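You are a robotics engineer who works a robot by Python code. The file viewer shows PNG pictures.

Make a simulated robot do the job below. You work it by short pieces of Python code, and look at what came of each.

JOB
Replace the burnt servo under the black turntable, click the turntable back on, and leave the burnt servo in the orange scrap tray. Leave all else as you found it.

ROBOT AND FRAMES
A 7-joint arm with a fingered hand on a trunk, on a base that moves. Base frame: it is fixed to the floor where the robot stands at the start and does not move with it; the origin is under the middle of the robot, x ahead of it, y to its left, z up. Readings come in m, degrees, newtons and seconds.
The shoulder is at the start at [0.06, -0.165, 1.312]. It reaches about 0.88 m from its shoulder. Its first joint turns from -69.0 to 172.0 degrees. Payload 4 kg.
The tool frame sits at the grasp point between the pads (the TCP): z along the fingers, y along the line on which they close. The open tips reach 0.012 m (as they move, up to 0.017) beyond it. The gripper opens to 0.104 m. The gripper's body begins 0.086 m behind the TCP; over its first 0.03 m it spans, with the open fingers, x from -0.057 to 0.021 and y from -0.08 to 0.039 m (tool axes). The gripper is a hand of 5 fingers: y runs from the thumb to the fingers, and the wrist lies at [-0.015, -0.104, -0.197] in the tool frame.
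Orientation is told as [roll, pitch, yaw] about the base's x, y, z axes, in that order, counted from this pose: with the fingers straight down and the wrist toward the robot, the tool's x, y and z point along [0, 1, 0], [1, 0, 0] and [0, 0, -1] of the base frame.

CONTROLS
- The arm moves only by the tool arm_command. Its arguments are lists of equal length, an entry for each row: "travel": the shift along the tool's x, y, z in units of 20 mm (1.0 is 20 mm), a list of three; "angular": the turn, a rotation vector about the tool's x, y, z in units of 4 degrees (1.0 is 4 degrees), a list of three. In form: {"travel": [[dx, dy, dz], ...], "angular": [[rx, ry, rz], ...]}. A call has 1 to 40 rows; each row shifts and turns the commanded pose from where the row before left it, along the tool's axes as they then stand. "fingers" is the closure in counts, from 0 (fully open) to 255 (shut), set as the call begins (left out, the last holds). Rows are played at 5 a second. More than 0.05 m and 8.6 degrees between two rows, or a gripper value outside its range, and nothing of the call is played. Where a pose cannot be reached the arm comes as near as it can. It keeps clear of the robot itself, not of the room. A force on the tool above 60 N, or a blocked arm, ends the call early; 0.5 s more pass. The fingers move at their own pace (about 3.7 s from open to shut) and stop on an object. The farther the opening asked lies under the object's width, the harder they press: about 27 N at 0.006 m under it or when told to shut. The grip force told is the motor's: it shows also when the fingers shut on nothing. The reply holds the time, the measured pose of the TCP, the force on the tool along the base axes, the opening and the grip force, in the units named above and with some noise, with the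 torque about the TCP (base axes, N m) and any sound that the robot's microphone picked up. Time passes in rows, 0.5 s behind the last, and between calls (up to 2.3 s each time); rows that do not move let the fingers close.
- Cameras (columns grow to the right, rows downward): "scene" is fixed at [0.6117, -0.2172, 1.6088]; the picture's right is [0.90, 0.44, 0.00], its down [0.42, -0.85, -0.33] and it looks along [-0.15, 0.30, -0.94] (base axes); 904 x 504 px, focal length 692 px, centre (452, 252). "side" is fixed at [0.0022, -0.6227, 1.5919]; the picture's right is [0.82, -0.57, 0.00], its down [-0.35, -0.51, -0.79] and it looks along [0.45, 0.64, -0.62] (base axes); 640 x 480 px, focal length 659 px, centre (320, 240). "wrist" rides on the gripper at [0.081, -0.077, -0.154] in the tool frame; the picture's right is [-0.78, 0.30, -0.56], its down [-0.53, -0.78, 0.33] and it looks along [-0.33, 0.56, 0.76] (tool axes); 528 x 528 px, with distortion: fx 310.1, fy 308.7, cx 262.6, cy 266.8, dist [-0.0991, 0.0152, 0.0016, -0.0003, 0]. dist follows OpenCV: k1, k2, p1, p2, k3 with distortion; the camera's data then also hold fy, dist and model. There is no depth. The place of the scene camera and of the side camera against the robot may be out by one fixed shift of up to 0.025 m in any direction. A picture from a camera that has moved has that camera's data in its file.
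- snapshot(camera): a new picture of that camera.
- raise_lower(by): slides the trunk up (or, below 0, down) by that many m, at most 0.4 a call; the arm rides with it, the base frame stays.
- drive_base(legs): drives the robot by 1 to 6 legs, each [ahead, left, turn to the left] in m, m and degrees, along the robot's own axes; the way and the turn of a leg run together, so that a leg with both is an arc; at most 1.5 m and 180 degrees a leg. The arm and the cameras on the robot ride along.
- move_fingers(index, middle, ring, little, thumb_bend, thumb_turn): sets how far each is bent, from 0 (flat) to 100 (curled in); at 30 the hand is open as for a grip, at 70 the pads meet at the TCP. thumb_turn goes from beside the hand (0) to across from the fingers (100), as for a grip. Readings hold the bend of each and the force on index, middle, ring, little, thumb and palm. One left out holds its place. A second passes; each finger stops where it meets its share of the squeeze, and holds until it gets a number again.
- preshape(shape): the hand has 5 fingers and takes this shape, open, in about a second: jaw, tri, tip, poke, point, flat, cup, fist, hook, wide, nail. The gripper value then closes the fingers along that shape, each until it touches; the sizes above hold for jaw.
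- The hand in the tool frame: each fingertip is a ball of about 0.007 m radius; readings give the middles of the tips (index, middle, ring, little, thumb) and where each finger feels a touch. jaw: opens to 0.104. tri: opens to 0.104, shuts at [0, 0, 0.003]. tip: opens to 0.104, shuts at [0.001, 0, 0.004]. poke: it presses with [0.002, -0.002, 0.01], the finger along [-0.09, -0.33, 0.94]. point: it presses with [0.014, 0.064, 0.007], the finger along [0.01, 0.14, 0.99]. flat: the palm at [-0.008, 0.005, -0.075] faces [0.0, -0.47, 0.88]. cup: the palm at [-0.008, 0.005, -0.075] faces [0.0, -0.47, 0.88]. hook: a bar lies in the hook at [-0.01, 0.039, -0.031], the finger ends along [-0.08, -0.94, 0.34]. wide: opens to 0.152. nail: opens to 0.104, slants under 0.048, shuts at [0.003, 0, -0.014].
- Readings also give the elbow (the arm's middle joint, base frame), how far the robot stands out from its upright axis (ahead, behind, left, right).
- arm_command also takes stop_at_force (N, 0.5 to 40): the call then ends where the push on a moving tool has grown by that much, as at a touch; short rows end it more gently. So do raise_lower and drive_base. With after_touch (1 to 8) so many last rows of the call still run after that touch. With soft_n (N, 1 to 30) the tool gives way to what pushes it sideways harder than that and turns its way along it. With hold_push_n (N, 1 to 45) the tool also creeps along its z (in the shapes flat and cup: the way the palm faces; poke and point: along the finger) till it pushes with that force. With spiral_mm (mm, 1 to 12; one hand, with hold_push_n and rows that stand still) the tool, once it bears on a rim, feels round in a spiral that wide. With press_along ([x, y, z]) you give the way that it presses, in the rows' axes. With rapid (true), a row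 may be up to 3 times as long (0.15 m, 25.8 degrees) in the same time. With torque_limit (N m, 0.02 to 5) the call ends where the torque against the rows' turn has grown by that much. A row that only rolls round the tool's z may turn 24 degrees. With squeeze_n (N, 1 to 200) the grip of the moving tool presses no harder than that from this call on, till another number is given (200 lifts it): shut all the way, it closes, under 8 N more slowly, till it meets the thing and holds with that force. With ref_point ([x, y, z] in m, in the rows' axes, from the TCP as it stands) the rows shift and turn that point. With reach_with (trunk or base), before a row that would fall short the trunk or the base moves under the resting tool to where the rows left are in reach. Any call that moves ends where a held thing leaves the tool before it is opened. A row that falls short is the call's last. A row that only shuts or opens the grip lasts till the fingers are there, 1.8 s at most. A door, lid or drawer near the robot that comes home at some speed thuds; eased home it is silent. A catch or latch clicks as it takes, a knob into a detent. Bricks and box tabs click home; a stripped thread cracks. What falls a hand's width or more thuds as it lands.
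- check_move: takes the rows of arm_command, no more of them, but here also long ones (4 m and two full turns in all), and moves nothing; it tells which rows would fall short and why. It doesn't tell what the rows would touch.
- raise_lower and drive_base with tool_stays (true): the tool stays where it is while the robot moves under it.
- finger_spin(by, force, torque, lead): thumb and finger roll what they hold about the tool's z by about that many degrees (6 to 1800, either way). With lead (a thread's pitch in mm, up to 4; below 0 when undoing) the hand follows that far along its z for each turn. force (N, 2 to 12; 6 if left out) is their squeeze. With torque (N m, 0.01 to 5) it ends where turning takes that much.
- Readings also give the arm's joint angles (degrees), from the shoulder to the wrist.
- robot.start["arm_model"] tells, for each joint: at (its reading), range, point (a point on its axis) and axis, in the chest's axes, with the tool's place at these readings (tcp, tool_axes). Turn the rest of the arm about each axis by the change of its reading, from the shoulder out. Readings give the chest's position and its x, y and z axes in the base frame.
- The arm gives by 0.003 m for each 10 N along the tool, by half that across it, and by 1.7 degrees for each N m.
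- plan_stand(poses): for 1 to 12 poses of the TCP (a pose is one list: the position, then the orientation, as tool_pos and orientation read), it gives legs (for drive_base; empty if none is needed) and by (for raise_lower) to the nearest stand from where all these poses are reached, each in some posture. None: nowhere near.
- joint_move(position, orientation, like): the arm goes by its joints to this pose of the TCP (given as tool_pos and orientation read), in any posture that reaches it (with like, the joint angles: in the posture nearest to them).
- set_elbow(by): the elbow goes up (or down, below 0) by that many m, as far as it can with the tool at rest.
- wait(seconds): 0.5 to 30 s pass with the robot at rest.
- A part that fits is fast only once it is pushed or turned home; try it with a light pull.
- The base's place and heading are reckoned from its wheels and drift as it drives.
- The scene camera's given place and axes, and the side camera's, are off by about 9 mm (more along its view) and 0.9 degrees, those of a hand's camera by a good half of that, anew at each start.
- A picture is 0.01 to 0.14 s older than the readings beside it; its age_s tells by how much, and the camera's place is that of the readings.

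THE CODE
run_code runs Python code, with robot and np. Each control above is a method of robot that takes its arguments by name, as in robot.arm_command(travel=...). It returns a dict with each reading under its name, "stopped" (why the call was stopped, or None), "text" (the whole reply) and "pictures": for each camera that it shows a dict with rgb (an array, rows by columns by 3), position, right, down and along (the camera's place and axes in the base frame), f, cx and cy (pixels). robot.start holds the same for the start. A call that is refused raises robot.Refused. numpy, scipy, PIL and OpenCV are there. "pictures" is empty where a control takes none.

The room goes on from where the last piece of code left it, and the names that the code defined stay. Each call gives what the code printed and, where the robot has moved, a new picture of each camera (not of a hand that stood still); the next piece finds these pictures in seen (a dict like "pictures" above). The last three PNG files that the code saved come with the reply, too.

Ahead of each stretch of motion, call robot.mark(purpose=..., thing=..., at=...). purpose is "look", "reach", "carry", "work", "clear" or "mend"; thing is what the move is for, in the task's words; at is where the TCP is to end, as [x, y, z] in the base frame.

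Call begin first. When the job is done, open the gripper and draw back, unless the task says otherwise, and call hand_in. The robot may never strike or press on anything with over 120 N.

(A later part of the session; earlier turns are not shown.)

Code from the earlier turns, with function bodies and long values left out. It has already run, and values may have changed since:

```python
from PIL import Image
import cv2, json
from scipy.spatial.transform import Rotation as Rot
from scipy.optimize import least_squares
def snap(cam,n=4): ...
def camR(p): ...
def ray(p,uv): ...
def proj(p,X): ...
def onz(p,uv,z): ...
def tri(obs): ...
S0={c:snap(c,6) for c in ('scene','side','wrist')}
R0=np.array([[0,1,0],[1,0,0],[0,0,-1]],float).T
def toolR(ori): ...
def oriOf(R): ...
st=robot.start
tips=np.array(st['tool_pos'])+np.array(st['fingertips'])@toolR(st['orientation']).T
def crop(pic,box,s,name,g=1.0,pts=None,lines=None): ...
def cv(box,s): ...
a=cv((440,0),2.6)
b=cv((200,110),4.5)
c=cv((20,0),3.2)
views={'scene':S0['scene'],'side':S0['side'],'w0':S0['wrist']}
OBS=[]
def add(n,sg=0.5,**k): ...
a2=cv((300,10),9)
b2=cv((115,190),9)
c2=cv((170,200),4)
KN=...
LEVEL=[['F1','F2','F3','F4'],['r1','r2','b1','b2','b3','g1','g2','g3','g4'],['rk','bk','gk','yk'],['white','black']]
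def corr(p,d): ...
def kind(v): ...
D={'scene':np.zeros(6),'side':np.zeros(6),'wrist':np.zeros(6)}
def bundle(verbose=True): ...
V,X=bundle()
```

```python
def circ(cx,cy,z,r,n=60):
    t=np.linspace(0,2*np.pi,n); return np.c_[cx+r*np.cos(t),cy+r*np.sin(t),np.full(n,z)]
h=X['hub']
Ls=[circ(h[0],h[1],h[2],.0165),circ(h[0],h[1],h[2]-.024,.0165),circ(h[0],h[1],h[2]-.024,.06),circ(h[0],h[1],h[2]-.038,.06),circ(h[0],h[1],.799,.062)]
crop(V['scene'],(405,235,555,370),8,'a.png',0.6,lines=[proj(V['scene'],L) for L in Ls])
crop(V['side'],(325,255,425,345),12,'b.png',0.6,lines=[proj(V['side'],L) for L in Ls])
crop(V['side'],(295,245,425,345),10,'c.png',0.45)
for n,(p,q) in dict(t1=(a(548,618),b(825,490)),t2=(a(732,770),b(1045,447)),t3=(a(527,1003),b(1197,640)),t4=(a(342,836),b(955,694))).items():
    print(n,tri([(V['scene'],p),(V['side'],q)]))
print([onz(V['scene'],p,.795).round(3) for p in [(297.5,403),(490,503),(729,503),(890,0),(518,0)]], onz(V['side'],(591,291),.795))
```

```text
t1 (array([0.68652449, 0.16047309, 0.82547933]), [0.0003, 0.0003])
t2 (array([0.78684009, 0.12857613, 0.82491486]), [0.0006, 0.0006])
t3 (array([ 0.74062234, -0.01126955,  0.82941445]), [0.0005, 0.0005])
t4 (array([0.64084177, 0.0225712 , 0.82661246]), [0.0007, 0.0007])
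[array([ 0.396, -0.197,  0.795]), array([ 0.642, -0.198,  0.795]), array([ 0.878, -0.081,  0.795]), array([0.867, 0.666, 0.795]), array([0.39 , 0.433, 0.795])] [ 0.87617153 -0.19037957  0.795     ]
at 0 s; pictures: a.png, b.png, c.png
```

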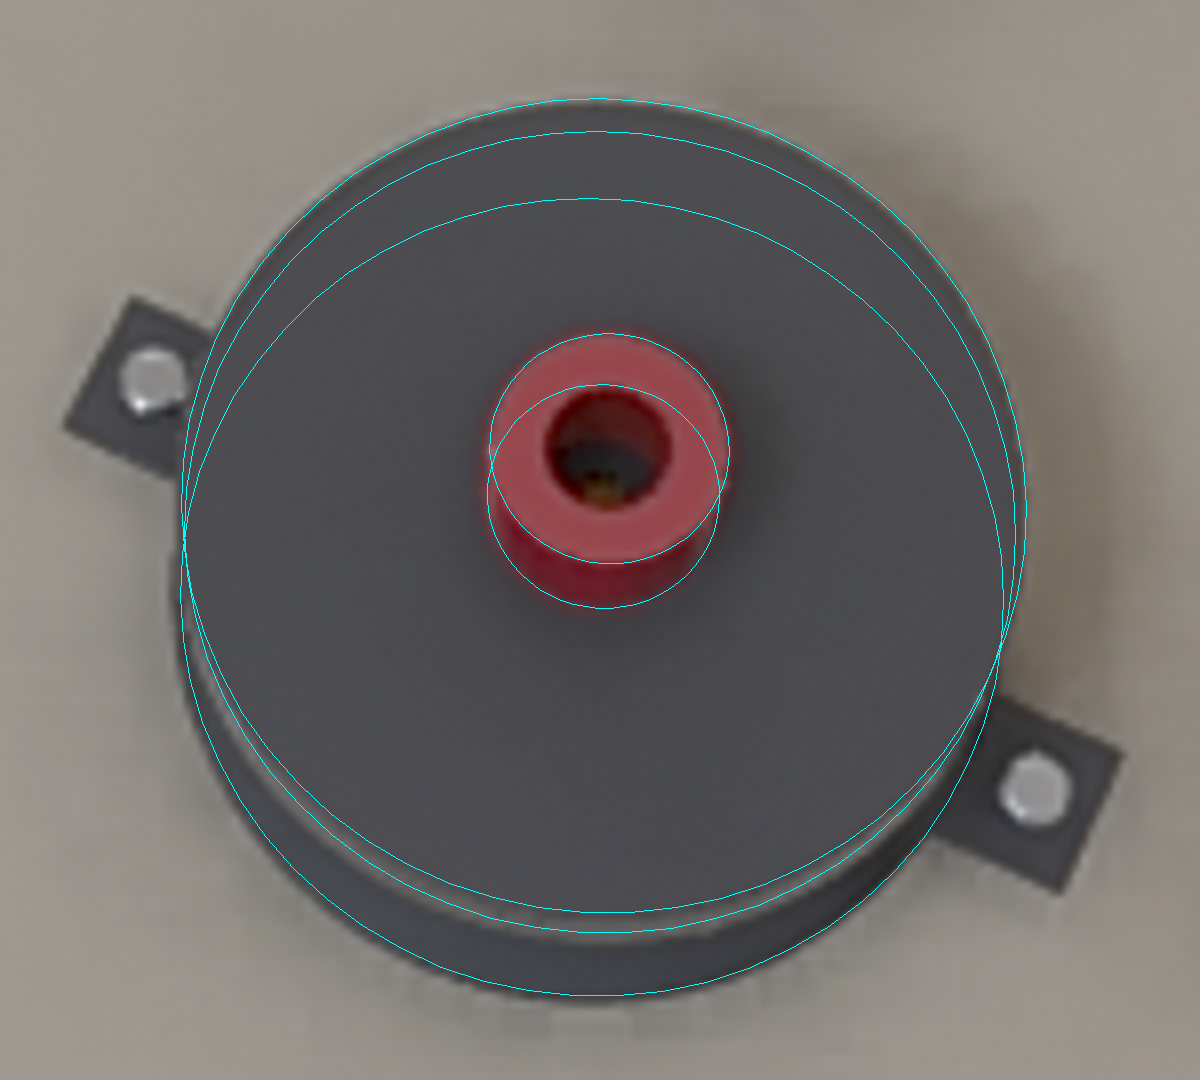

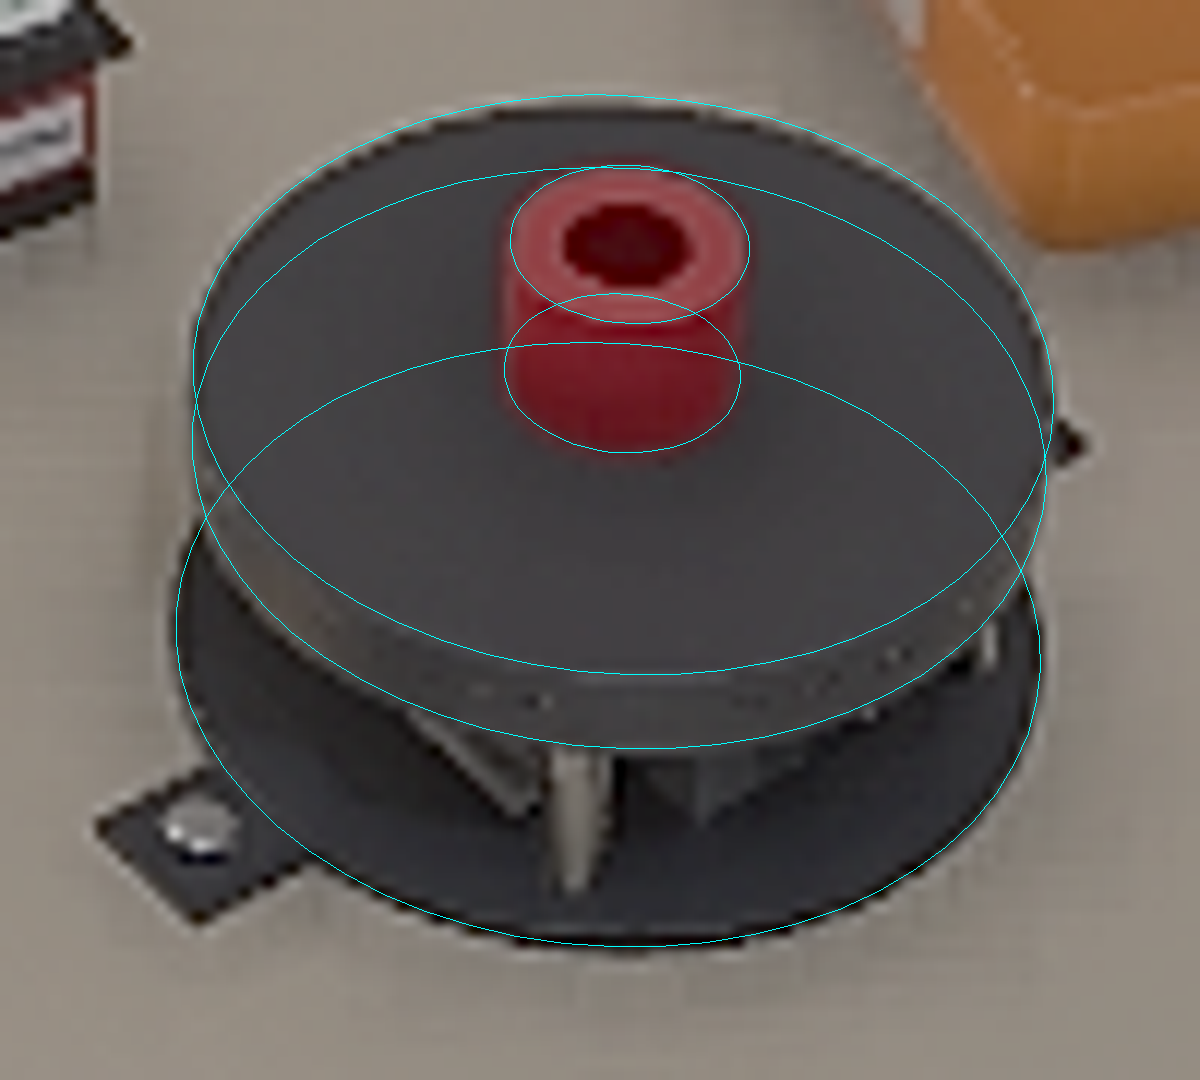

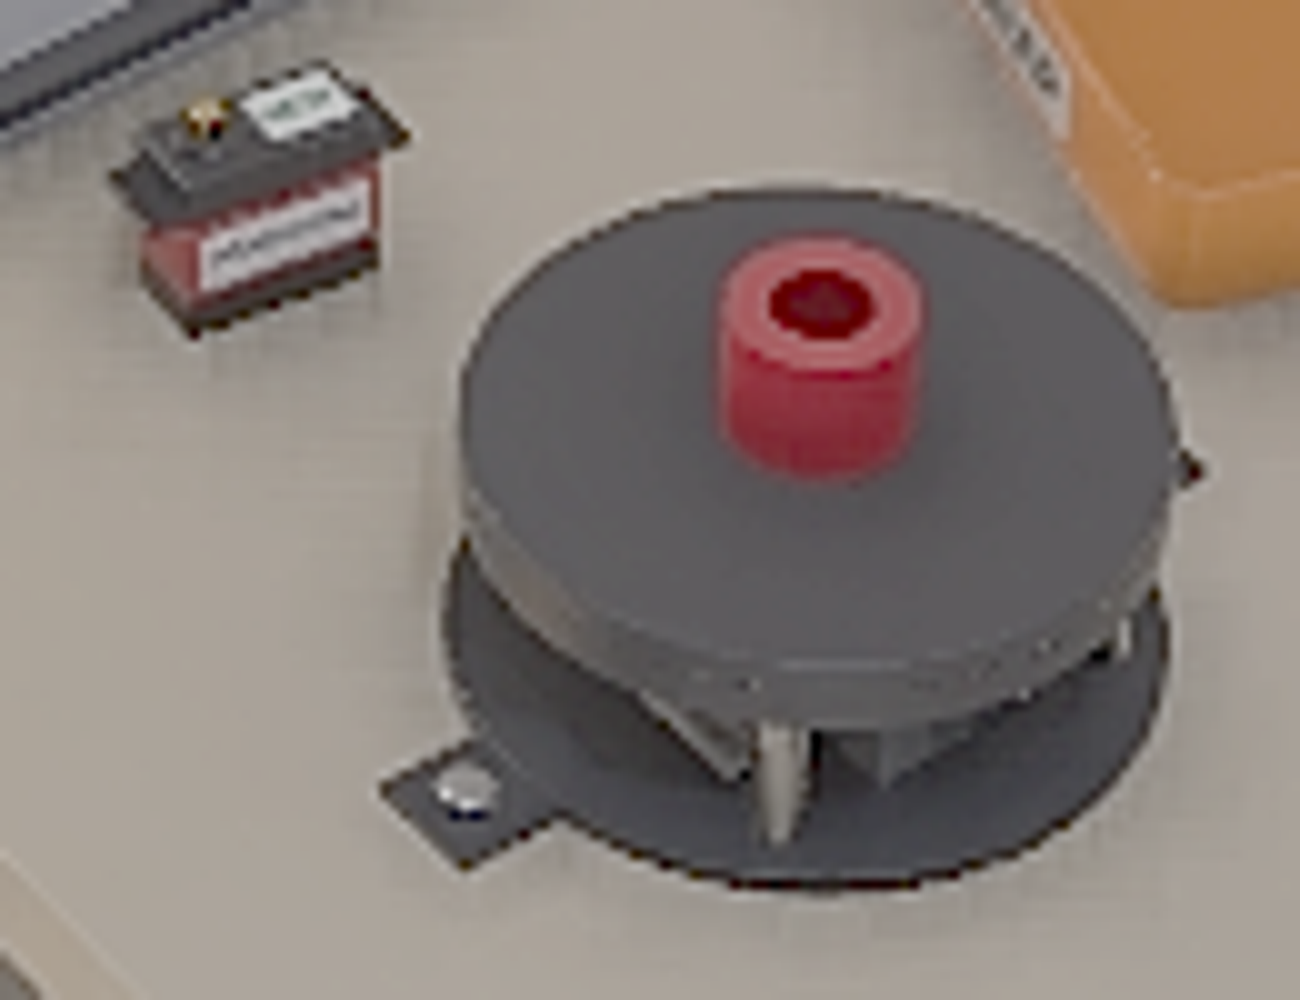

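```python
CMD={'p':np.array(st['tool_pos'],float),'R':toolR([0,0,0])}
LOG=[]
def rows_for(poses,p0=None,Rs=None):
    p=CMD['p'].copy() if p0 is None else p0; R=CMD['R'].copy() if Rs is None else Rs
    T=[];A=[]
    for q,Q in poses:
        T.append((R.T@(q-p)/0.02).tolist()); A.append((np.degrees(Rot.from_matrix(R.T@Q).as_rotvec())/4).tolist())
        p,R=q,Q
    return T,A
def path(wps,step=0.03,astep=6.0,blend=0.03,ease=True):
    # wps: list of (pos, ori); corners are rounded, speed eased at both ends
    P=[CMD['p']]+[np.array(w[0],float) for w in wps]
    O=[oriOf(CMD['R'])]+[np.array(w[1],float) for w in wps]
    Q=np.c_[np.array(P),np.array(O)*step/astep]
    ln=lambda d:np.maximum(np.linalg.norm(d[...,:3],axis=-1),np.linalg.norm(d[...,3:],axis=-1))
    pts=[Q[0]]
    for i in range(1,len(Q)-1):
        l0,l1=ln(Q[i]-Q[i-1]),ln(Q[i+1]-Q[i])
        s0=Q[i]+(Q[i-1]-Q[i])*min(.45,blend/l0); s1=Q[i]+(Q[i+1]-Q[i])*min(.45,blend/l1)
        for t in np.linspace(0,1,12): pts.append((1-t)**2*s0+2*t*(1-t)*Q[i]+t*t*s1)
    pts.append(Q[-1]); pts=np.array(pts)
    s=np.r_[0,np.cumsum(ln(np.diff(pts,axis=0)))]
    n=max(1,int(np.ceil(s[-1]/step)))
    if ease:
        n+=2; w=np.ones(n); w[0]=w[-1]=.3
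        if n>3: w[1]=w[-2]=.7
    else: w=np.ones(n)
    u=np.cumsum(w)/w.sum()*s[-1]
    out=np.array([np.interp(u,s,pts[:,k]) for k in range(6)]).T
    return [(o[:3],toolR(o[3:]*astep/step)) for o in out]
def show(r):
    print(r['text'])
def go(wps,step=0.03,astep=6.0,blend=0.03,ease=True,still=0,**kw):
    ps=path(wps,step,astep,blend,ease); ps+= [ps[-1]]*still
    T,A=rows_for(ps)
    r=robot.arm_command(travel=T,angular=A,**kw); LOG.append(r)
    if r['stopped'] or 'hold_push_n' in kw or 'soft_n' in kw:
        CMD['p']=np.array(r['tool_pos'],float); CMD['R']=toolR(r['orientation'])
    else: CMD['p'],CMD['R']=ps[-1]
    return r
def hold(n,**kw):
    r=robot.arm_command(travel=[[0,0,0]]*n,angular=[[0,0,0]]*n,**kw); LOG.append(r); return r
def chk(wps):
    T,A=rows_for([(np.array(p,float),toolR(o)) for p,o in wps])
    print(robot.check_move(travel=T,angular=A)['text'])
def cnt(w): return int(round(255*(1-w/0.104)))
for yaw in (0,30,60,90):
    chk([((.536,-.004,.93),(0,0,yaw)),((.536,-.004,.865),(0,0,yaw)),((.536,-.004,.94),(0,0,yaw)),((.67,-.115,.94),(0,0,yaw)),((.67,-.115,.825),(0,0,yaw))])
for yaw in (-90,-45,0,45,90,135,180):
    print(yaw); chk([((.536,-.004,.93),(0,0,yaw*.5)),((.536,-.004,.93),(0,0,yaw)),((.536,-.004,.83),(0,0,yaw)),((.71,.075,.83),(0,0,yaw)),((.51,.128,.83),(0,0,yaw))])
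```

```text
every row is in reach
fingertips at the last pose, as now bent (base frame): [[0.729, -0.108, 0.823], [0.73, -0.125, 0.822], [0.73, -0.142, 0.826], [0.728, -0.157, 0.845], [0.612, -0.114, 0.824]]
every row is in reach
fingertips at the last pose, as now bent (base frame): [[0.718, -0.08, 0.823], [0.727, -0.094, 0.822], [0.736, -0.109, 0.826], [0.741, -0.123, 0.845], [0.619, -0.144, 0.824]]
every row is in reach
fingertips at the last pose, as now bent (base frame): [[0.694, -0.061, 0.823], [0.71, -0.069, 0.822], [0.724, -0.077, 0.826], [0.736, -0.087, 0.845], [0.641, -0.166, 0.824]]
would fall short: row 5 (row 5: joint 4 at its end (1 is at the shoulder); short by 0.076 m and 0.0 degrees; the last pose is in reach with the trunk moved by -0.1 m; with reach_with the robot looks for a place from which the rows are in reach)
fingertips at the last pose, as now bent (base frame): [[0.665, -0.056, 0.823], [0.682, -0.055, 0.822], [0.699, -0.055, 0.826], [0.714, -0.057, 0.845], [0.671, -0.173, 0.824]]
-90
would fall short: row 2, 3, 4, 5 (row 2: the arm would meet the robot's body; short by 0.0 m and 17.0 degrees; the last pose is in reach with the trunk moved by -0.15 m; with reach_with the robot looks for a place from which the rows are in reach)
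fingertips at the last pose, as now bent (base frame): [[0.517, 0.071, 0.828], [0.5, 0.07, 0.827], [0.483, 0.07, 0.831], [0.468, 0.072, 0.85], [0.511, 0.188, 0.829]]
-45
would fall short: row 4, 5 (row 4: joint 2 at its end (1 is at the shoulder); short by 0.044 m and 0.0 degrees; another posture of the arm reaches the last pose; with reach_with the robot looks for a place from which the rows are in reach)
fingertips at the last pose, as now bent (base frame): [[0.556, 0.092, 0.828], [0.545, 0.079, 0.827], [0.533, 0.067, 0.831], [0.521, 0.058, 0.85], [0.469, 0.17, 0.829]]
0
every row is in reach
fingertips at the last pose, as now bent (base frame): [[0.569, 0.135, 0.828], [0.57, 0.118, 0.827], [0.57, 0.101, 0.831], [0.568, 0.086, 0.85], [0.452, 0.129, 0.829]]
45
would fall short: row 4 (row 4: the arm is stretched; short by 0.009 m and 0.0 degrees; another posture of the arm reaches the last pose; with reach_with the robot looks for a place from which the rows are in reach)
fingertips at the last pose, as now bent (base frame): [[0.547, 0.174, 0.828], [0.56, 0.162, 0.827], [0.572, 0.15, 0.831], [0.581, 0.138, 0.85], [0.469, 0.087, 0.829]]
90
would fall short: row 4, 5 (row 4: the arm is stretched; short by 0.082 m and 0.0 degrees; another posture of the arm reaches the last pose; with reach_with the robot looks for a place from which the rows are in reach)
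fingertips at the last pose, as now bent (base frame): [[0.505, 0.187, 0.828], [0.522, 0.188, 0.827], [0.539, 0.188, 0.831], [0.554, 0.186, 0.85], [0.511, 0.07, 0.829]]
135
would fall short: row 4, 5 (row 4: the arm is stretched; short by 0.16 m and 0.0 degrees; another posture of the arm reaches the last pose; with reach_with the robot looks for a place from which the rows are in reach)
fingertips at the last pose, as now bent (base frame): [[0.465, 0.165, 0.828], [0.477, 0.178, 0.827], [0.489, 0.19, 0.831], [0.501, 0.199, 0.85], [0.552, 0.087, 0.829]]
180
would fall short: row 3, 4, 5 (row 3: the arm is stretched; short by 0.014 m and 0.0 degrees; the last pose is in reach with the trunk moved by -0.1 m; with reach_with the robot looks for a place from which the rows are in reach)
fingertips at the last pose, as now bent (base frame): [[0.453, 0.123, 0.828], [0.452, 0.14, 0.827], [0.452, 0.157, 0.831], [0.454, 0.172, 0.85], [0.57, 0.129, 0.829]]
at 0 s; pictures: scene, wrist, side
```

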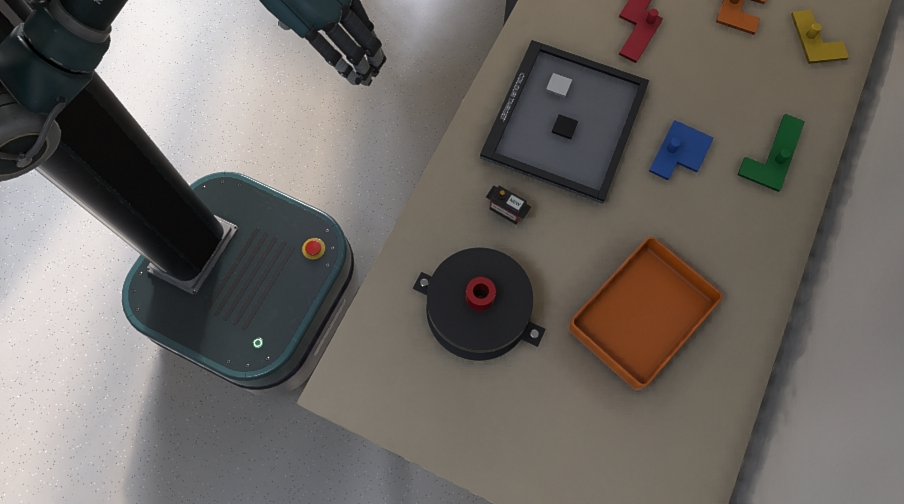

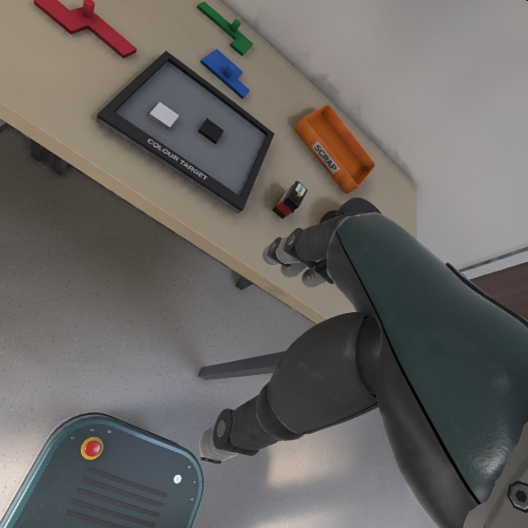

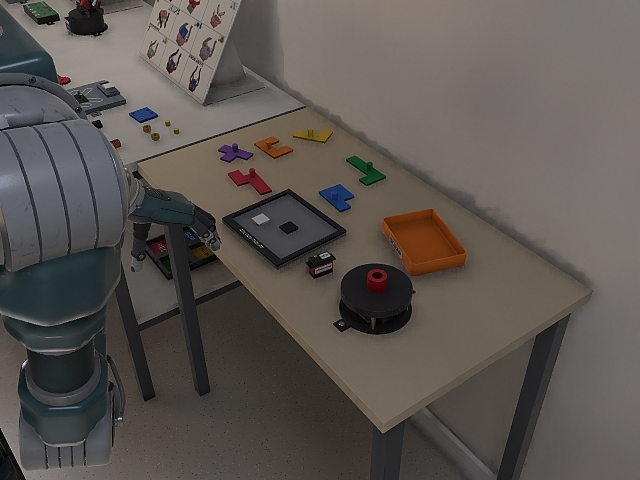

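```python
AM=st['arm_model']; RNG=np.array(AM['range'],float)
def fk(q,chest=np.array([0.0013,-0.0004,1.3119])):
    R=np.eye(3);t=np.zeros(3);pts=[]
    for i in range(7):
        p=np.array(AM['point'][i]);ax=np.array(AM['axis'][i]);ax/=np.linalg.norm(ax)
        pts.append(R@p+t+chest)
        Ri=Rot.from_rotvec(ax*np.radians(q[i]-AM['at'][i])).as_matrix()
        t=t+R@(p-Ri@p);R=R@Ri
    return R@np.array(AM['tcp'])+t+chest,R@np.array(AM['tool_axes']).T,pts
def ik(p,ori,q0,dz=0):
    Rt=toolR(ori);ch=np.array([0.0013,-0.0004,1.3119+dz])
    def f(q):
        P_,R_,_=fk(q,ch); return np.r_[(P_-p)*1000,Rot.from_matrix(Rt.T@R_).as_rotvec()*200,(q-q0)*0.01]
    s=least_squares(f,np.clip(q0,RNG[:,0]+.1,RNG[:,1]-.1),bounds=(RNG[:,0],RNG[:,1]))
    return s.x,np.linalg.norm(s.fun[:6]),fk(s.x,ch)[2][3]
for dz in (0,-.05,-.1,-.15):
    q=np.array(st['joint angles']);print('dz',dz)
    for p,y in [((.536,-.004,.93),30),((.536,-.004,.865),30),((.67,-.115,.825),30),((.536,-.004,.83),90),((.70,.06,.83),60),((.51,.128,.83),82),((.536,-.004,.83),0),((.536,-.004,.83),170)]:
        q,e,el=ik(np.array(p),(0,0,y),q,dz);print(p,y,q.round(),round(e,1),el.round(2))
print(robot.plan_stand(poses=[[.536,-.004,.865,0,0,30],[.67,-.115,.825,0,0,30],[.546,-.004,.83,0,0,90],[.51,.128,.83,0,0,82],[.70,.06,.83,0,0,60]])['text'])
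```

```text
dz 0
(0.536, -0.004, 0.93) 30 [ 22.  13. -29. 103.  21. -78.   4.] 0.0 [ 0.2  -0.23  1.01]
(0.536, -0.004, 0.865) 30 [ 18.  13. -31.  95.  19. -67.   2.] 0.0 [ 0.18 -0.23  1.  ]
(0.67, -0.115, 0.825) 30 [ 36.  13. -24.  56.  38. -53. -24.] 0.0 [ 0.27 -0.24  1.05]
(0.536, -0.004, 0.83) 90 [ 33.  13. -33.  68.  61. -76. -70.] 0.0 [ 0.26 -0.23  1.04]
(0.7, 0.06, 0.83) 60 [ 61.  -9. -28.   7.  58. -45. -67.] 11.3 [ 0.36 -0.1   1.17]
(0.51, 0.128, 0.83) 82 [ 32.   3. -43.  70.  50. -66. -49.] 0.0 [ 0.25 -0.17  1.03]
(0.536, -0.004, 0.83) 0 [  9.  -6. -19.  91. -15. -67.  20.] 0.0 [ 0.13 -0.12  0.98]
(0.536, -0.004, 0.83) 170 [  60.  -14.   -3.    7.   11. -102. -156.] 3.0 [ 0.36 -0.08  1.17]
dz -0.05
(0.536, -0.004, 0.93) 30 [ 25.  10. -26. 107.  21. -87.   3.] 0.0 [ 0.22 -0.22  0.96]
(0.536, -0.004, 0.865) 30 [ 20.  11. -27. 101.  19. -76.   1.] 0.0 [ 0.19 -0.22  0.95]
(0.67, -0.115, 0.825) 30 [ 36.  13. -20.  65.  35. -62. -21.] 0.0 [ 0.27 -0.24  1.  ]
(0.536, -0.004, 0.83) 90 [ 33.  13. -29.  76.  59. -84. -65.] 0.0 [ 0.26 -0.23  0.99]
(0.7, 0.06, 0.83) 60 [ 60.  -6. -30.  20.  54. -54. -56.] 0.0 [ 0.36 -0.12  1.11]
(0.51, 0.128, 0.83) 82 [ 34.   5. -43.  77.  51. -72. -43.] 0.0 [ 0.26 -0.18  0.99]
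(0.536, -0.004, 0.83) 0 [ 12.  -3. -23.  98. -12. -76.  23.] 0.0 [ 0.15 -0.14  0.93]
(0.536, -0.004, 0.83) 170 [  55.   -6.  -31.   32.   42. -115. -145.] 0.0 [ 0.34 -0.12  1.08]
dz -0.1
(0.536, -0.004, 0.93) 30 [ 29.   7. -23. 110.  21. -96.   2.] 0.0 [ 0.24 -0.2   0.92]
(0.536, -0.004, 0.865) 30 [ 22.   8. -24. 106.  19. -85.  -0.] 0.0 [ 0.21 -0.2   0.91]
(0.67, -0.115, 0.825) 30 [ 37.  12. -16.  71.  32. -70. -20.] 0.0 [ 0.28 -0.23  0.96]
(0.536, -0.004, 0.83) 90 [ 34.  12. -25.  81.  58. -91. -60.] 0.0 [ 0.26 -0.23  0.95]
(0.7, 0.06, 0.83) 60 [ 57.  -4. -27.  36.  47. -64. -48.] 0.0 [ 0.35 -0.13  1.04]
(0.51, 0.128, 0.83) 82 [ 35.   3. -38.  83.  48. -80. -40.] 0.0 [ 0.27 -0.17  0.94]
(0.536, -0.004, 0.83) 0 [ 15.  -3. -23. 104. -11. -85.  22.] 0.0 [ 0.17 -0.14  0.89]
(0.536, -0.004, 0.83) 170 [  60.    2.  -54.   43.   72. -115. -133.] 0.0 [ 0.36 -0.16  1.05]
dz -0.15
(0.536, -0.004, 0.93) 30 [  34.    3.  -20.  111.   20. -104.    1.] 0.0 [ 0.27 -0.18  0.89]
(0.536, -0.004, 0.865) 30 [ 26.   5. -21. 109.  18. -94.  -1.] 0.0 [ 0.23 -0.19  0.87]
(0.67, -0.115, 0.825) 30 [ 39.  11. -12.  76.  30. -78. -19.] 0.0 [ 0.29 -0.23  0.92]
(0.536, -0.004, 0.83) 90 [ 36.  10. -21.  86.  57. -98. -57.] 0.0 [ 0.28 -0.22  0.9 ]
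(0.7, 0.06, 0.83) 60 [ 58.  -4. -23.  43.  43. -71. -43.] 0.0 [ 0.36 -0.14  1.  ]
(0.51, 0.128, 0.83) 82 [ 37.   1. -35.  87.  47. -88. -37.] 0.0 [ 0.28 -0.16  0.9 ]
(0.536, -0.004, 0.83) 0 [ 20.  -3. -24. 108. -10. -93.  21.] 0.0 [ 0.19 -0.14  0.85]
(0.536, -0.004, 0.83) 170 [  66.    7.  -64.   49.   86. -115. -126.] 0.0 [ 0.38 -0.19  1.03]
legs: [[0.15, 0.075, 0.0]]
by: 0.0
at 0 s; pictures: scene, wrist, side
```

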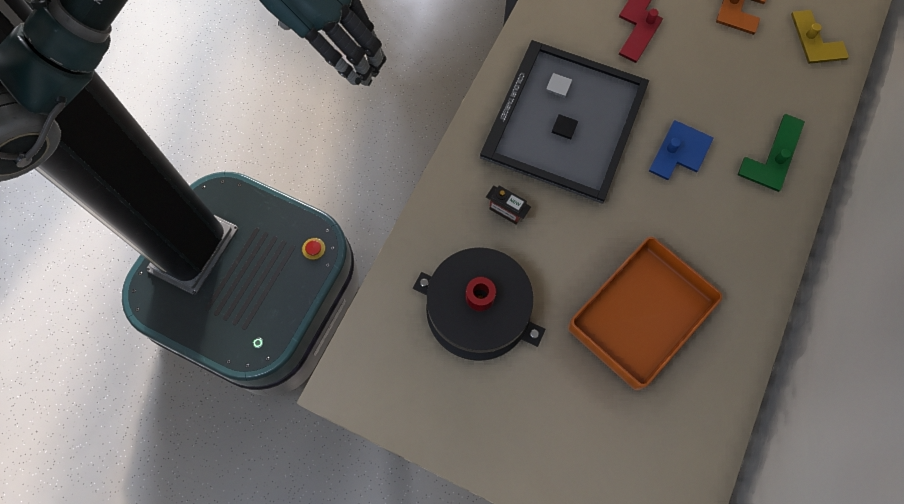

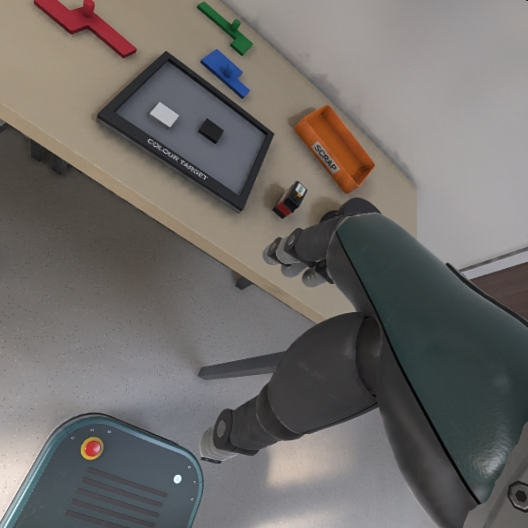

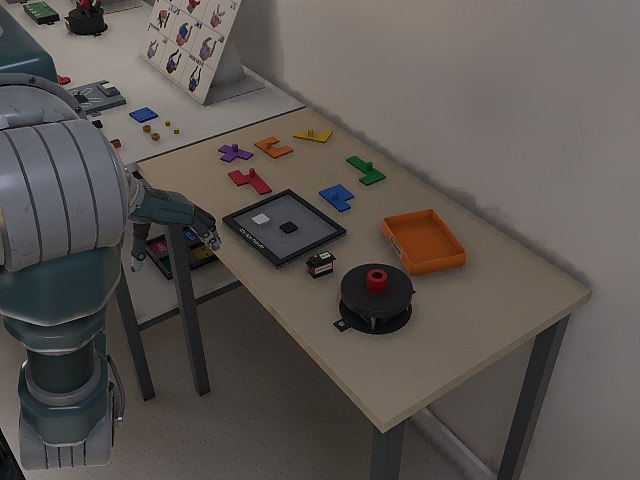

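```python
YT=50
Rt=toolR([0,0,YT])
g=X['hub']+Rt@np.array([0.002,0,0])
robot.mark(purpose='reach',thing='black turntable',at=[g[0],g[1],0.865])
r=robot.preshape(shape='tri')
r=go([((g[0],g[1],.97),(0,0,YT))],step=.035,fingers=cnt(.066)); show(r)
views['w1']=snap('wrist',4)
r=robot.raise_lower(by=-0.06); show(r); LOG.append(r)
CMD['p']=CMD['p']+[0,0,-.06]
views['w2']=snap('wrist',6)
crop(views['w1'],(0,0,528,528),2.2,'a.png',0.7)
crop(views['w2'],(0,0,528,528),2.2,'b.png',0.7)
```

```text
t: 4.5
tool_pos: [0.5365, -0.0008, 0.9704]
orientation: [0.2, 0.1, 50.0]
ft_force: [0.0, -0.1, -1.2]
torque: [0.0, -0.03, 0.0]
gripper_width: 0.0653
finger_force: 0.0
shape: tri
bend: [45.0, 45.0, 95.0, 96.0, 45.0, 99.0]
finger forces: [0.1, 0.1, 0.1, 0.0, 0.1, 0.0]
fingertips: [[0.0081, 0.0402, 0.0038], [-0.0092, 0.0403, 0.0035], [-0.0252, -0.0073, -0.0547], [-0.0359, -0.0077, -0.0617], [-0.0003, -0.0409, 0.0035]]
joint angles: [34.7, 23.7, -39.1, 101.6, 45.3, -75.7, -5.4]
elbow: [0.2564, -0.289, 1.0592]
joints allow a turn about the tool's z of: [100.0, -170.0]
trunk travel left (down, up): [-0.807, 0.103]
robot x, y, heading: [-0.0036, 0.0018, 0.0]
stands out: [0.598, 0.24, 0.24, 0.368]
chest position: [0.0034, -0.0027, 1.3126]
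chest axes: [[1.0, 0.0, -0.0025], [0.0, 1.0, 0.0018], [0.0025, -0.0018, 1.0]]
t: 5.8
tool_pos: [0.536, -0.0006, 0.9106]
orientation: [0.2, 0.1, 50.0]
ft_force: [-0.7, -0.4, -0.5]
torque: [-0.01, 0.03, 0.02]
gripper_width: 0.0653
finger_force: 0.2
shape: tri
bend: [45.0, 45.0, 95.0, 96.0, 45.0, 99.0]
finger forces: [0.1, 0.0, 0.0, 0.0, 0.0, 0.1]
fingertips: [[0.0081, 0.0402, 0.0038], [-0.0092, 0.0403, 0.0035], [-0.0252, -0.0073, -0.0547], [-0.0359, -0.0077, -0.0617], [-0.0003, -0.0409, 0.0035]]
joint angles: [34.7, 23.6, -38.9, 101.6, 45.2, -75.8, -5.5]
elbow: [0.2524, -0.2886, 1.0003]
trunk travel left (down, up): [-0.747, 0.163]
robot x, y, heading: [-0.0036, 0.0018, 0.0]
stands out: [0.599, 0.24, 0.24, 0.368]
chest position: [0.0028, -0.0022, 1.2527]
chest axes: [[1.0, 0.0, -0.0023], [0.0, 1.0, 0.0018], [0.0023, -0.0018, 1.0]]
at 6 s; pictures: scene, wrist, side, a.png, b.png
```

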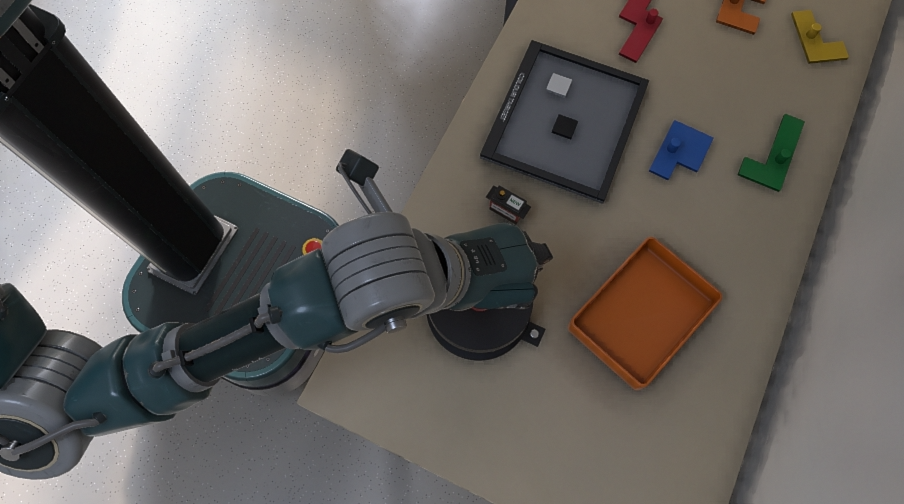

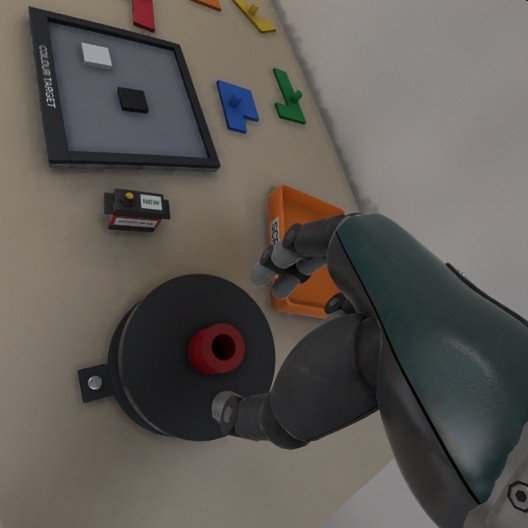

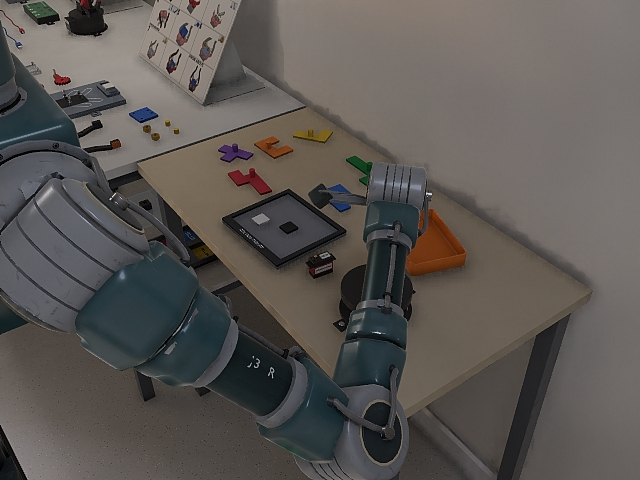

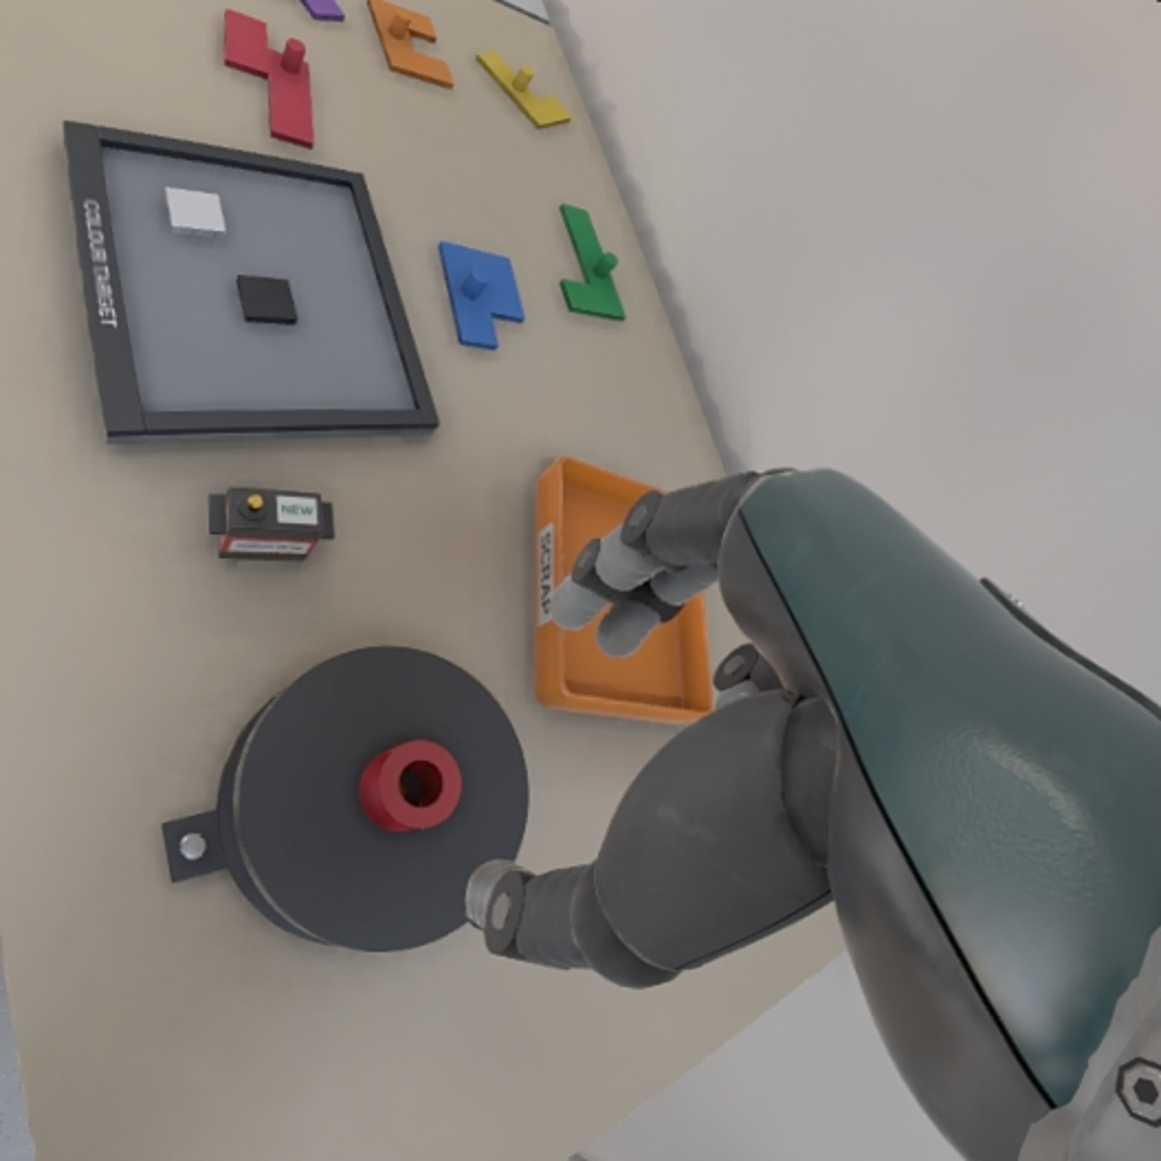

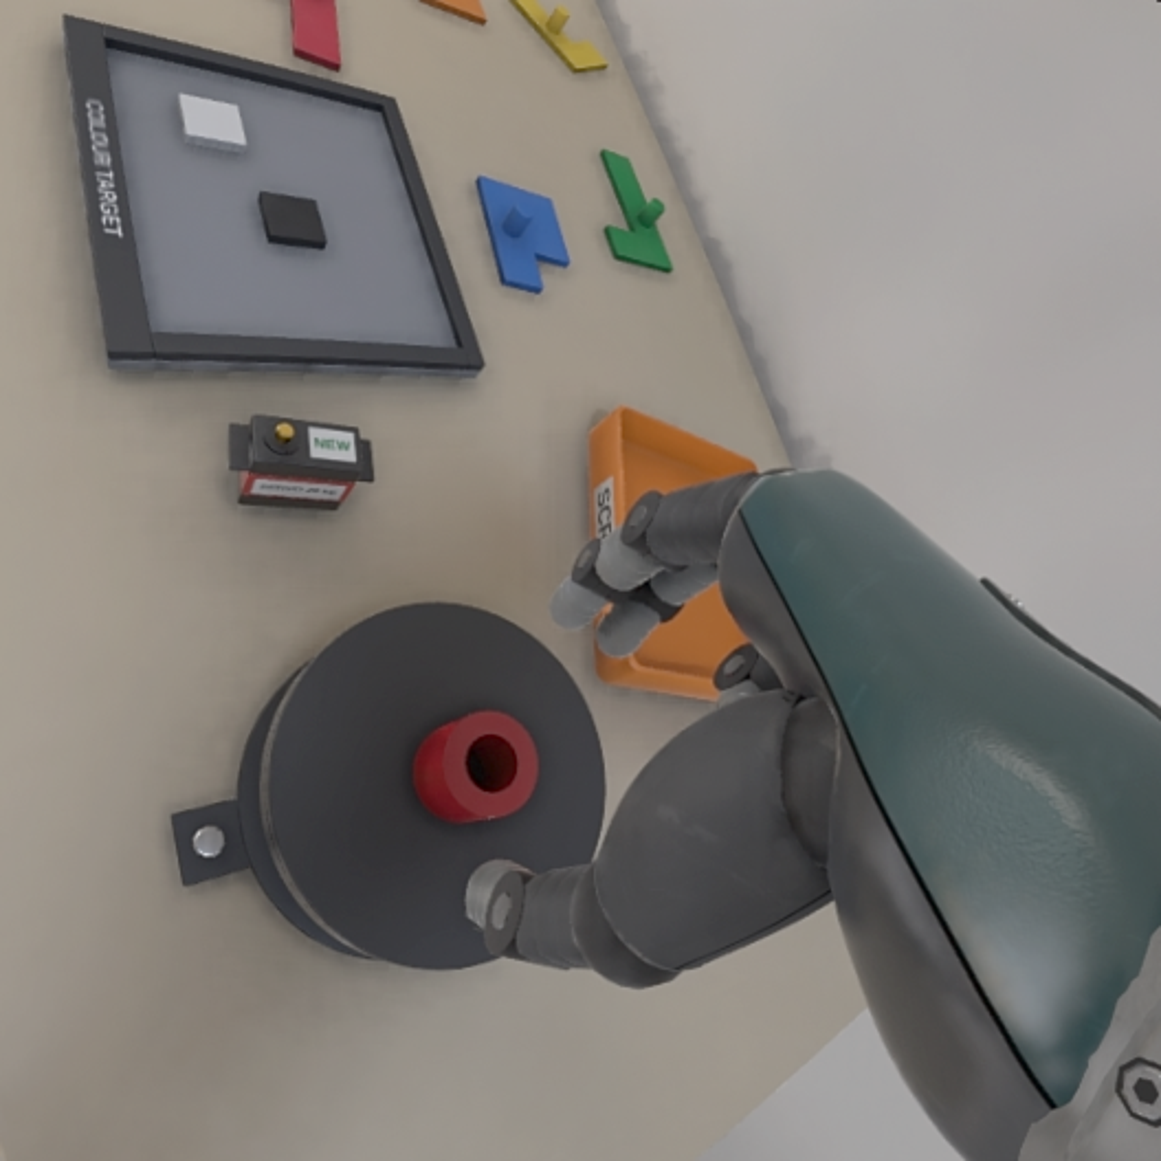

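```python
w=cv((0,0),1161/528)
for n,p1,p2 in [('F1',(63,121),(63,14)),('F2',(362,173),(394,97)),('F3',(439,425),(484,366)),('F4',(107,433),(108,358)),('white',(195,209),(212,120)),('black',(267,297),(293,217)),
 ('spl',(255.5,500.5),(285,430)),('hub',(421,784),(492,763)),('boltL',(193,846),(208,841)),('b1',(461,342),(502,281)),('b2',(440,241),(478,176)),('b3',(509,258),(550,197)),
 ('g1',(571,308),(615,255)),('g2',(625,317),(672,268)),('g3',(561,204),(601,150)),('g4',(586,210),(628,158)),('r1',(271,134),(294,52)),('r2',(313,143),(340,65)),('gk',(610,260),(657,206)),('yk',(526,72),(563,12))]:
    add(n,w1=w(*p1),w2=w(*p2))
add('rk',w1=w(295,46))
def tipsW(r): return np.array(r['tool_pos'])+np.array(r['fingertips'])@toolR(r['orientation']).T
t2=tipsW(r)
KN+=[(t2[0],'w2',w(573,607),3),(t2[1],'w2',w(618,634),3)]
V,X=bundle()
h=X['hub']
Ls=[circ(h[0],h[1],h[2],.017),circ(h[0],h[1],h[2],.009),circ(h[0],h[1],h[2]-.025,.017),circ(h[0],h[1],h[2]-.025,.06),circ(h[0],h[1],h[2]-.038,.06)]
crop(V['w2'],(70,230,330,460),5,'a.png',0.6,pts=proj(V['w2'],t2),lines=[proj(V['w2'],L) for L in Ls])
```

```text
cost 55.58514813537113 288
scene [-3.1 -8.3  7.9] [ 0.28 -0.22  0.3 ]
side [-7.7  1.1 -3.9] [-0.05 -0.11  0.71]
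wrist [ 5.7 -5.   9.3] [-0.39 -0.28 -0.13]
F1 [0.4389 0.3672 0.8101] [0.9 0.9 1.5] {'scene': [-0.3, -0.2], 'side': [-0.0, -0.1], 'w0': [0.1, -0.3], 'w1': [0.1, -0.4], 'w2': [-0.1, 0.6]}
F2 [0.6047 0.3768 0.8102] [1.1 1.1 1.5] {'scene': [-0.1, 0.1], 'side': [0.2, 0.0], 'w0': [-0.3, -0.4], 'w1': [-0.0, 0.2], 'w2': [-0.1, 0.3]}
F3 [0.6162 0.1887 0.8102] [1.1 0.9 1.5] {'scene': [0.2, 1.0], 'side': [-0.0, -0.1], 'w0': [-0.3, 0.1], 'w1': [-0.2, -0.2], 'w2': [-0.2, -0.1]}
F4 [0.45   0.1785 0.8099] [0.8 0.8 1.5] {'scene': [-0.1, 0.3], 'side': [-0.3, -0.3], 'w0': [0.5, 1.1], 'w1': [-0.0, 0.1], 'w2': [0.3, -1.6]}
b1 [0.6529 0.2579 0.8006] [1.2 1.  1.7] {'scene': [0.1, -0.4], 'side': [-0.5, 0.4], 'w0': [0.1, 1.0], 'w1': [0.2, -0.3], 'w2': [0.8, 0.0]}
b2 [0.6569 0.3405 0.8007] [1.2 1.2 1.7] {'scene': [-0.3, -0.0], 'side': [-0.0, -0.6], 'w0': [-0.1, -0.5], 'w1': [0.0, 0.4], 'w2': [-0.1, 0.2]}
b3 [0.7115 0.3384 0.8008] [1.4 1.3 1.7] {'scene': [0.0, -0.1], 'side': [0.0, -0.2], 'w0': [-0.7, -0.3], 'w1': [-0.2, 0.3], 'w2': [0.0, 1.1]}
bk [0.6673 0.2999 0.8179] [1.3 1.2 1.8] {'scene': [0.2, -0.3], 'side': [-0.2, 0.1], 'w0': [0.3, 0.2]}
black [0.5313 0.2648 0.8101] [0.9 0.9 1.5] {'scene': [0.1, 0.2], 'side': [0.0, 0.1], 'w0': [0.3, -0.3], 'w1': [-0.0, -0.1], 'w2': [-0.3, -0.0]}
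boltL [ 0.4614 -0.0039  0.804 ] [1.1 0.9 1.9] {'scene': [0.1, -0.4], 'side': [0.0, 0.3], 'w1': [-0.1, 0.0], 'w2': [0.2, 0.1]}
g1 [0.7567 0.3032 0.8006] [1.5 1.3 1.7] {'scene': [0.0, -0.2], 'side': [0.0, 0.2], 'w0': [0.2, 0.4], 'w1': [-0.2, -0.2], 'w2': [0.5, -0.2]}
g2 [0.8109 0.3039 0.8008] [1.7 1.5 1.7] {'scene': [0.2, 0.4], 'side': [-0.1, -0.1], 'w0': [-0.4, -0.3], 'w1': [-0.4, 0.2], 'w2': [-0.3, 0.4]}
g3 [0.7842 0.4134 0.8005] [1.7 1.6 1.7] {'scene': [-0.6, -0.0], 'side': [0.1, -0.3], 'w0': [0.3, -0.6], 'w1': [0.2, 0.1], 'w2': [0.4, -0.4]}
g4 [0.8108 0.4137 0.8007] [1.7 1.7 1.7] {'scene': [-0.1, -0.3], 'side': [0.1, -0.0], 'w0': [-0.2, -0.1], 'w1': [0.2, 0.6], 'w2': [-0.1, 0.2]}
gk [0.7984 0.3451 0.8179] [1.6 1.5 1.8] {'scene': [0.1, 0.2], 'side': [0.2, -0.1], 'w0': [0.0, 0.6], 'w1': [0.1, -0.5], 'w2': [-0.1, -0.4]}
hub [ 0.5345 -0.0033  0.8727] [1.1 0.9 1.7] {'scene': [-0.1, -0.3], 'side': [0.2, 0.2], 'w1': [0.4, -0.1], 'w2': [-0.2, 0.1]}
r1 [0.5534 0.4067 0.8004] [1.1 1.2 1.7] {'scene': [-0.2, -0.5], 'side': [-0.3, 0.5], 'w0': [0.9, 0.5], 'w1': [0.3, -0.7], 'w2': [0.4, -0.6]}
r2 [0.5789 0.4051 0.8009] [1.1 1.2 1.7] {'scene': [0.8, 0.6], 'side': [0.1, -0.4], 'w0': [-0.4, 0.1], 'w1': [-0.3, 0.2], 'w2': [-0.5, 0.2]}
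rk [0.5719 0.4742 0.818 ] [1.2 1.7 1.8] {'scene': [0.2, -0.3], 'side': [0.0, 0.5], 'w1': [-0.1, 0.3]}
spl [0.5017 0.1285 0.8415] [0.9 0.8 1.5] {'scene': [0.0, 0.0], 'side': [0.3, -0.1], 'w0': [-0.0, -0.6], 'w1': [0.0, 0.2], 'w2': [-0.4, 0.1]}
tc [ 0.3933 -0.1957  0.7901] [1.8 1.9 2.9] {'scene': [0.0, 0.1], 'side': [-0.1, -0.1]}
white [0.5002 0.319  0.8102] [0.9 0.9 1.5] {'scene': [-0.2, 0.1], 'side': [-0.1, 0.1], 'w0': [-0.2, -0.0], 'w1': [0.2, 0.2], 'w2': [0.0, -0.1]}
yk [0.779  0.5483 0.8179] [1.8 2.1 1.8] {'scene': [0.0, 0.2], 'side': [0.3, 0.1], 'w1': [0.2, -0.2], 'w2': [-0.4, -0.3]}
scene [-0.   0.9]
scene [-0.8 -0.4]
side [ 0.4 -0.1]
side [ 2.  -3.2]
w0 [-0.8 -0.1]
w0 [0.2 0.3]
w0 [-0.3  1.9]
w0 [-0.5 -0.6]
w2 [-0.1 -2. ]
w2 [-0.1 -1. ]
at 6 s; pictures: a.png
```

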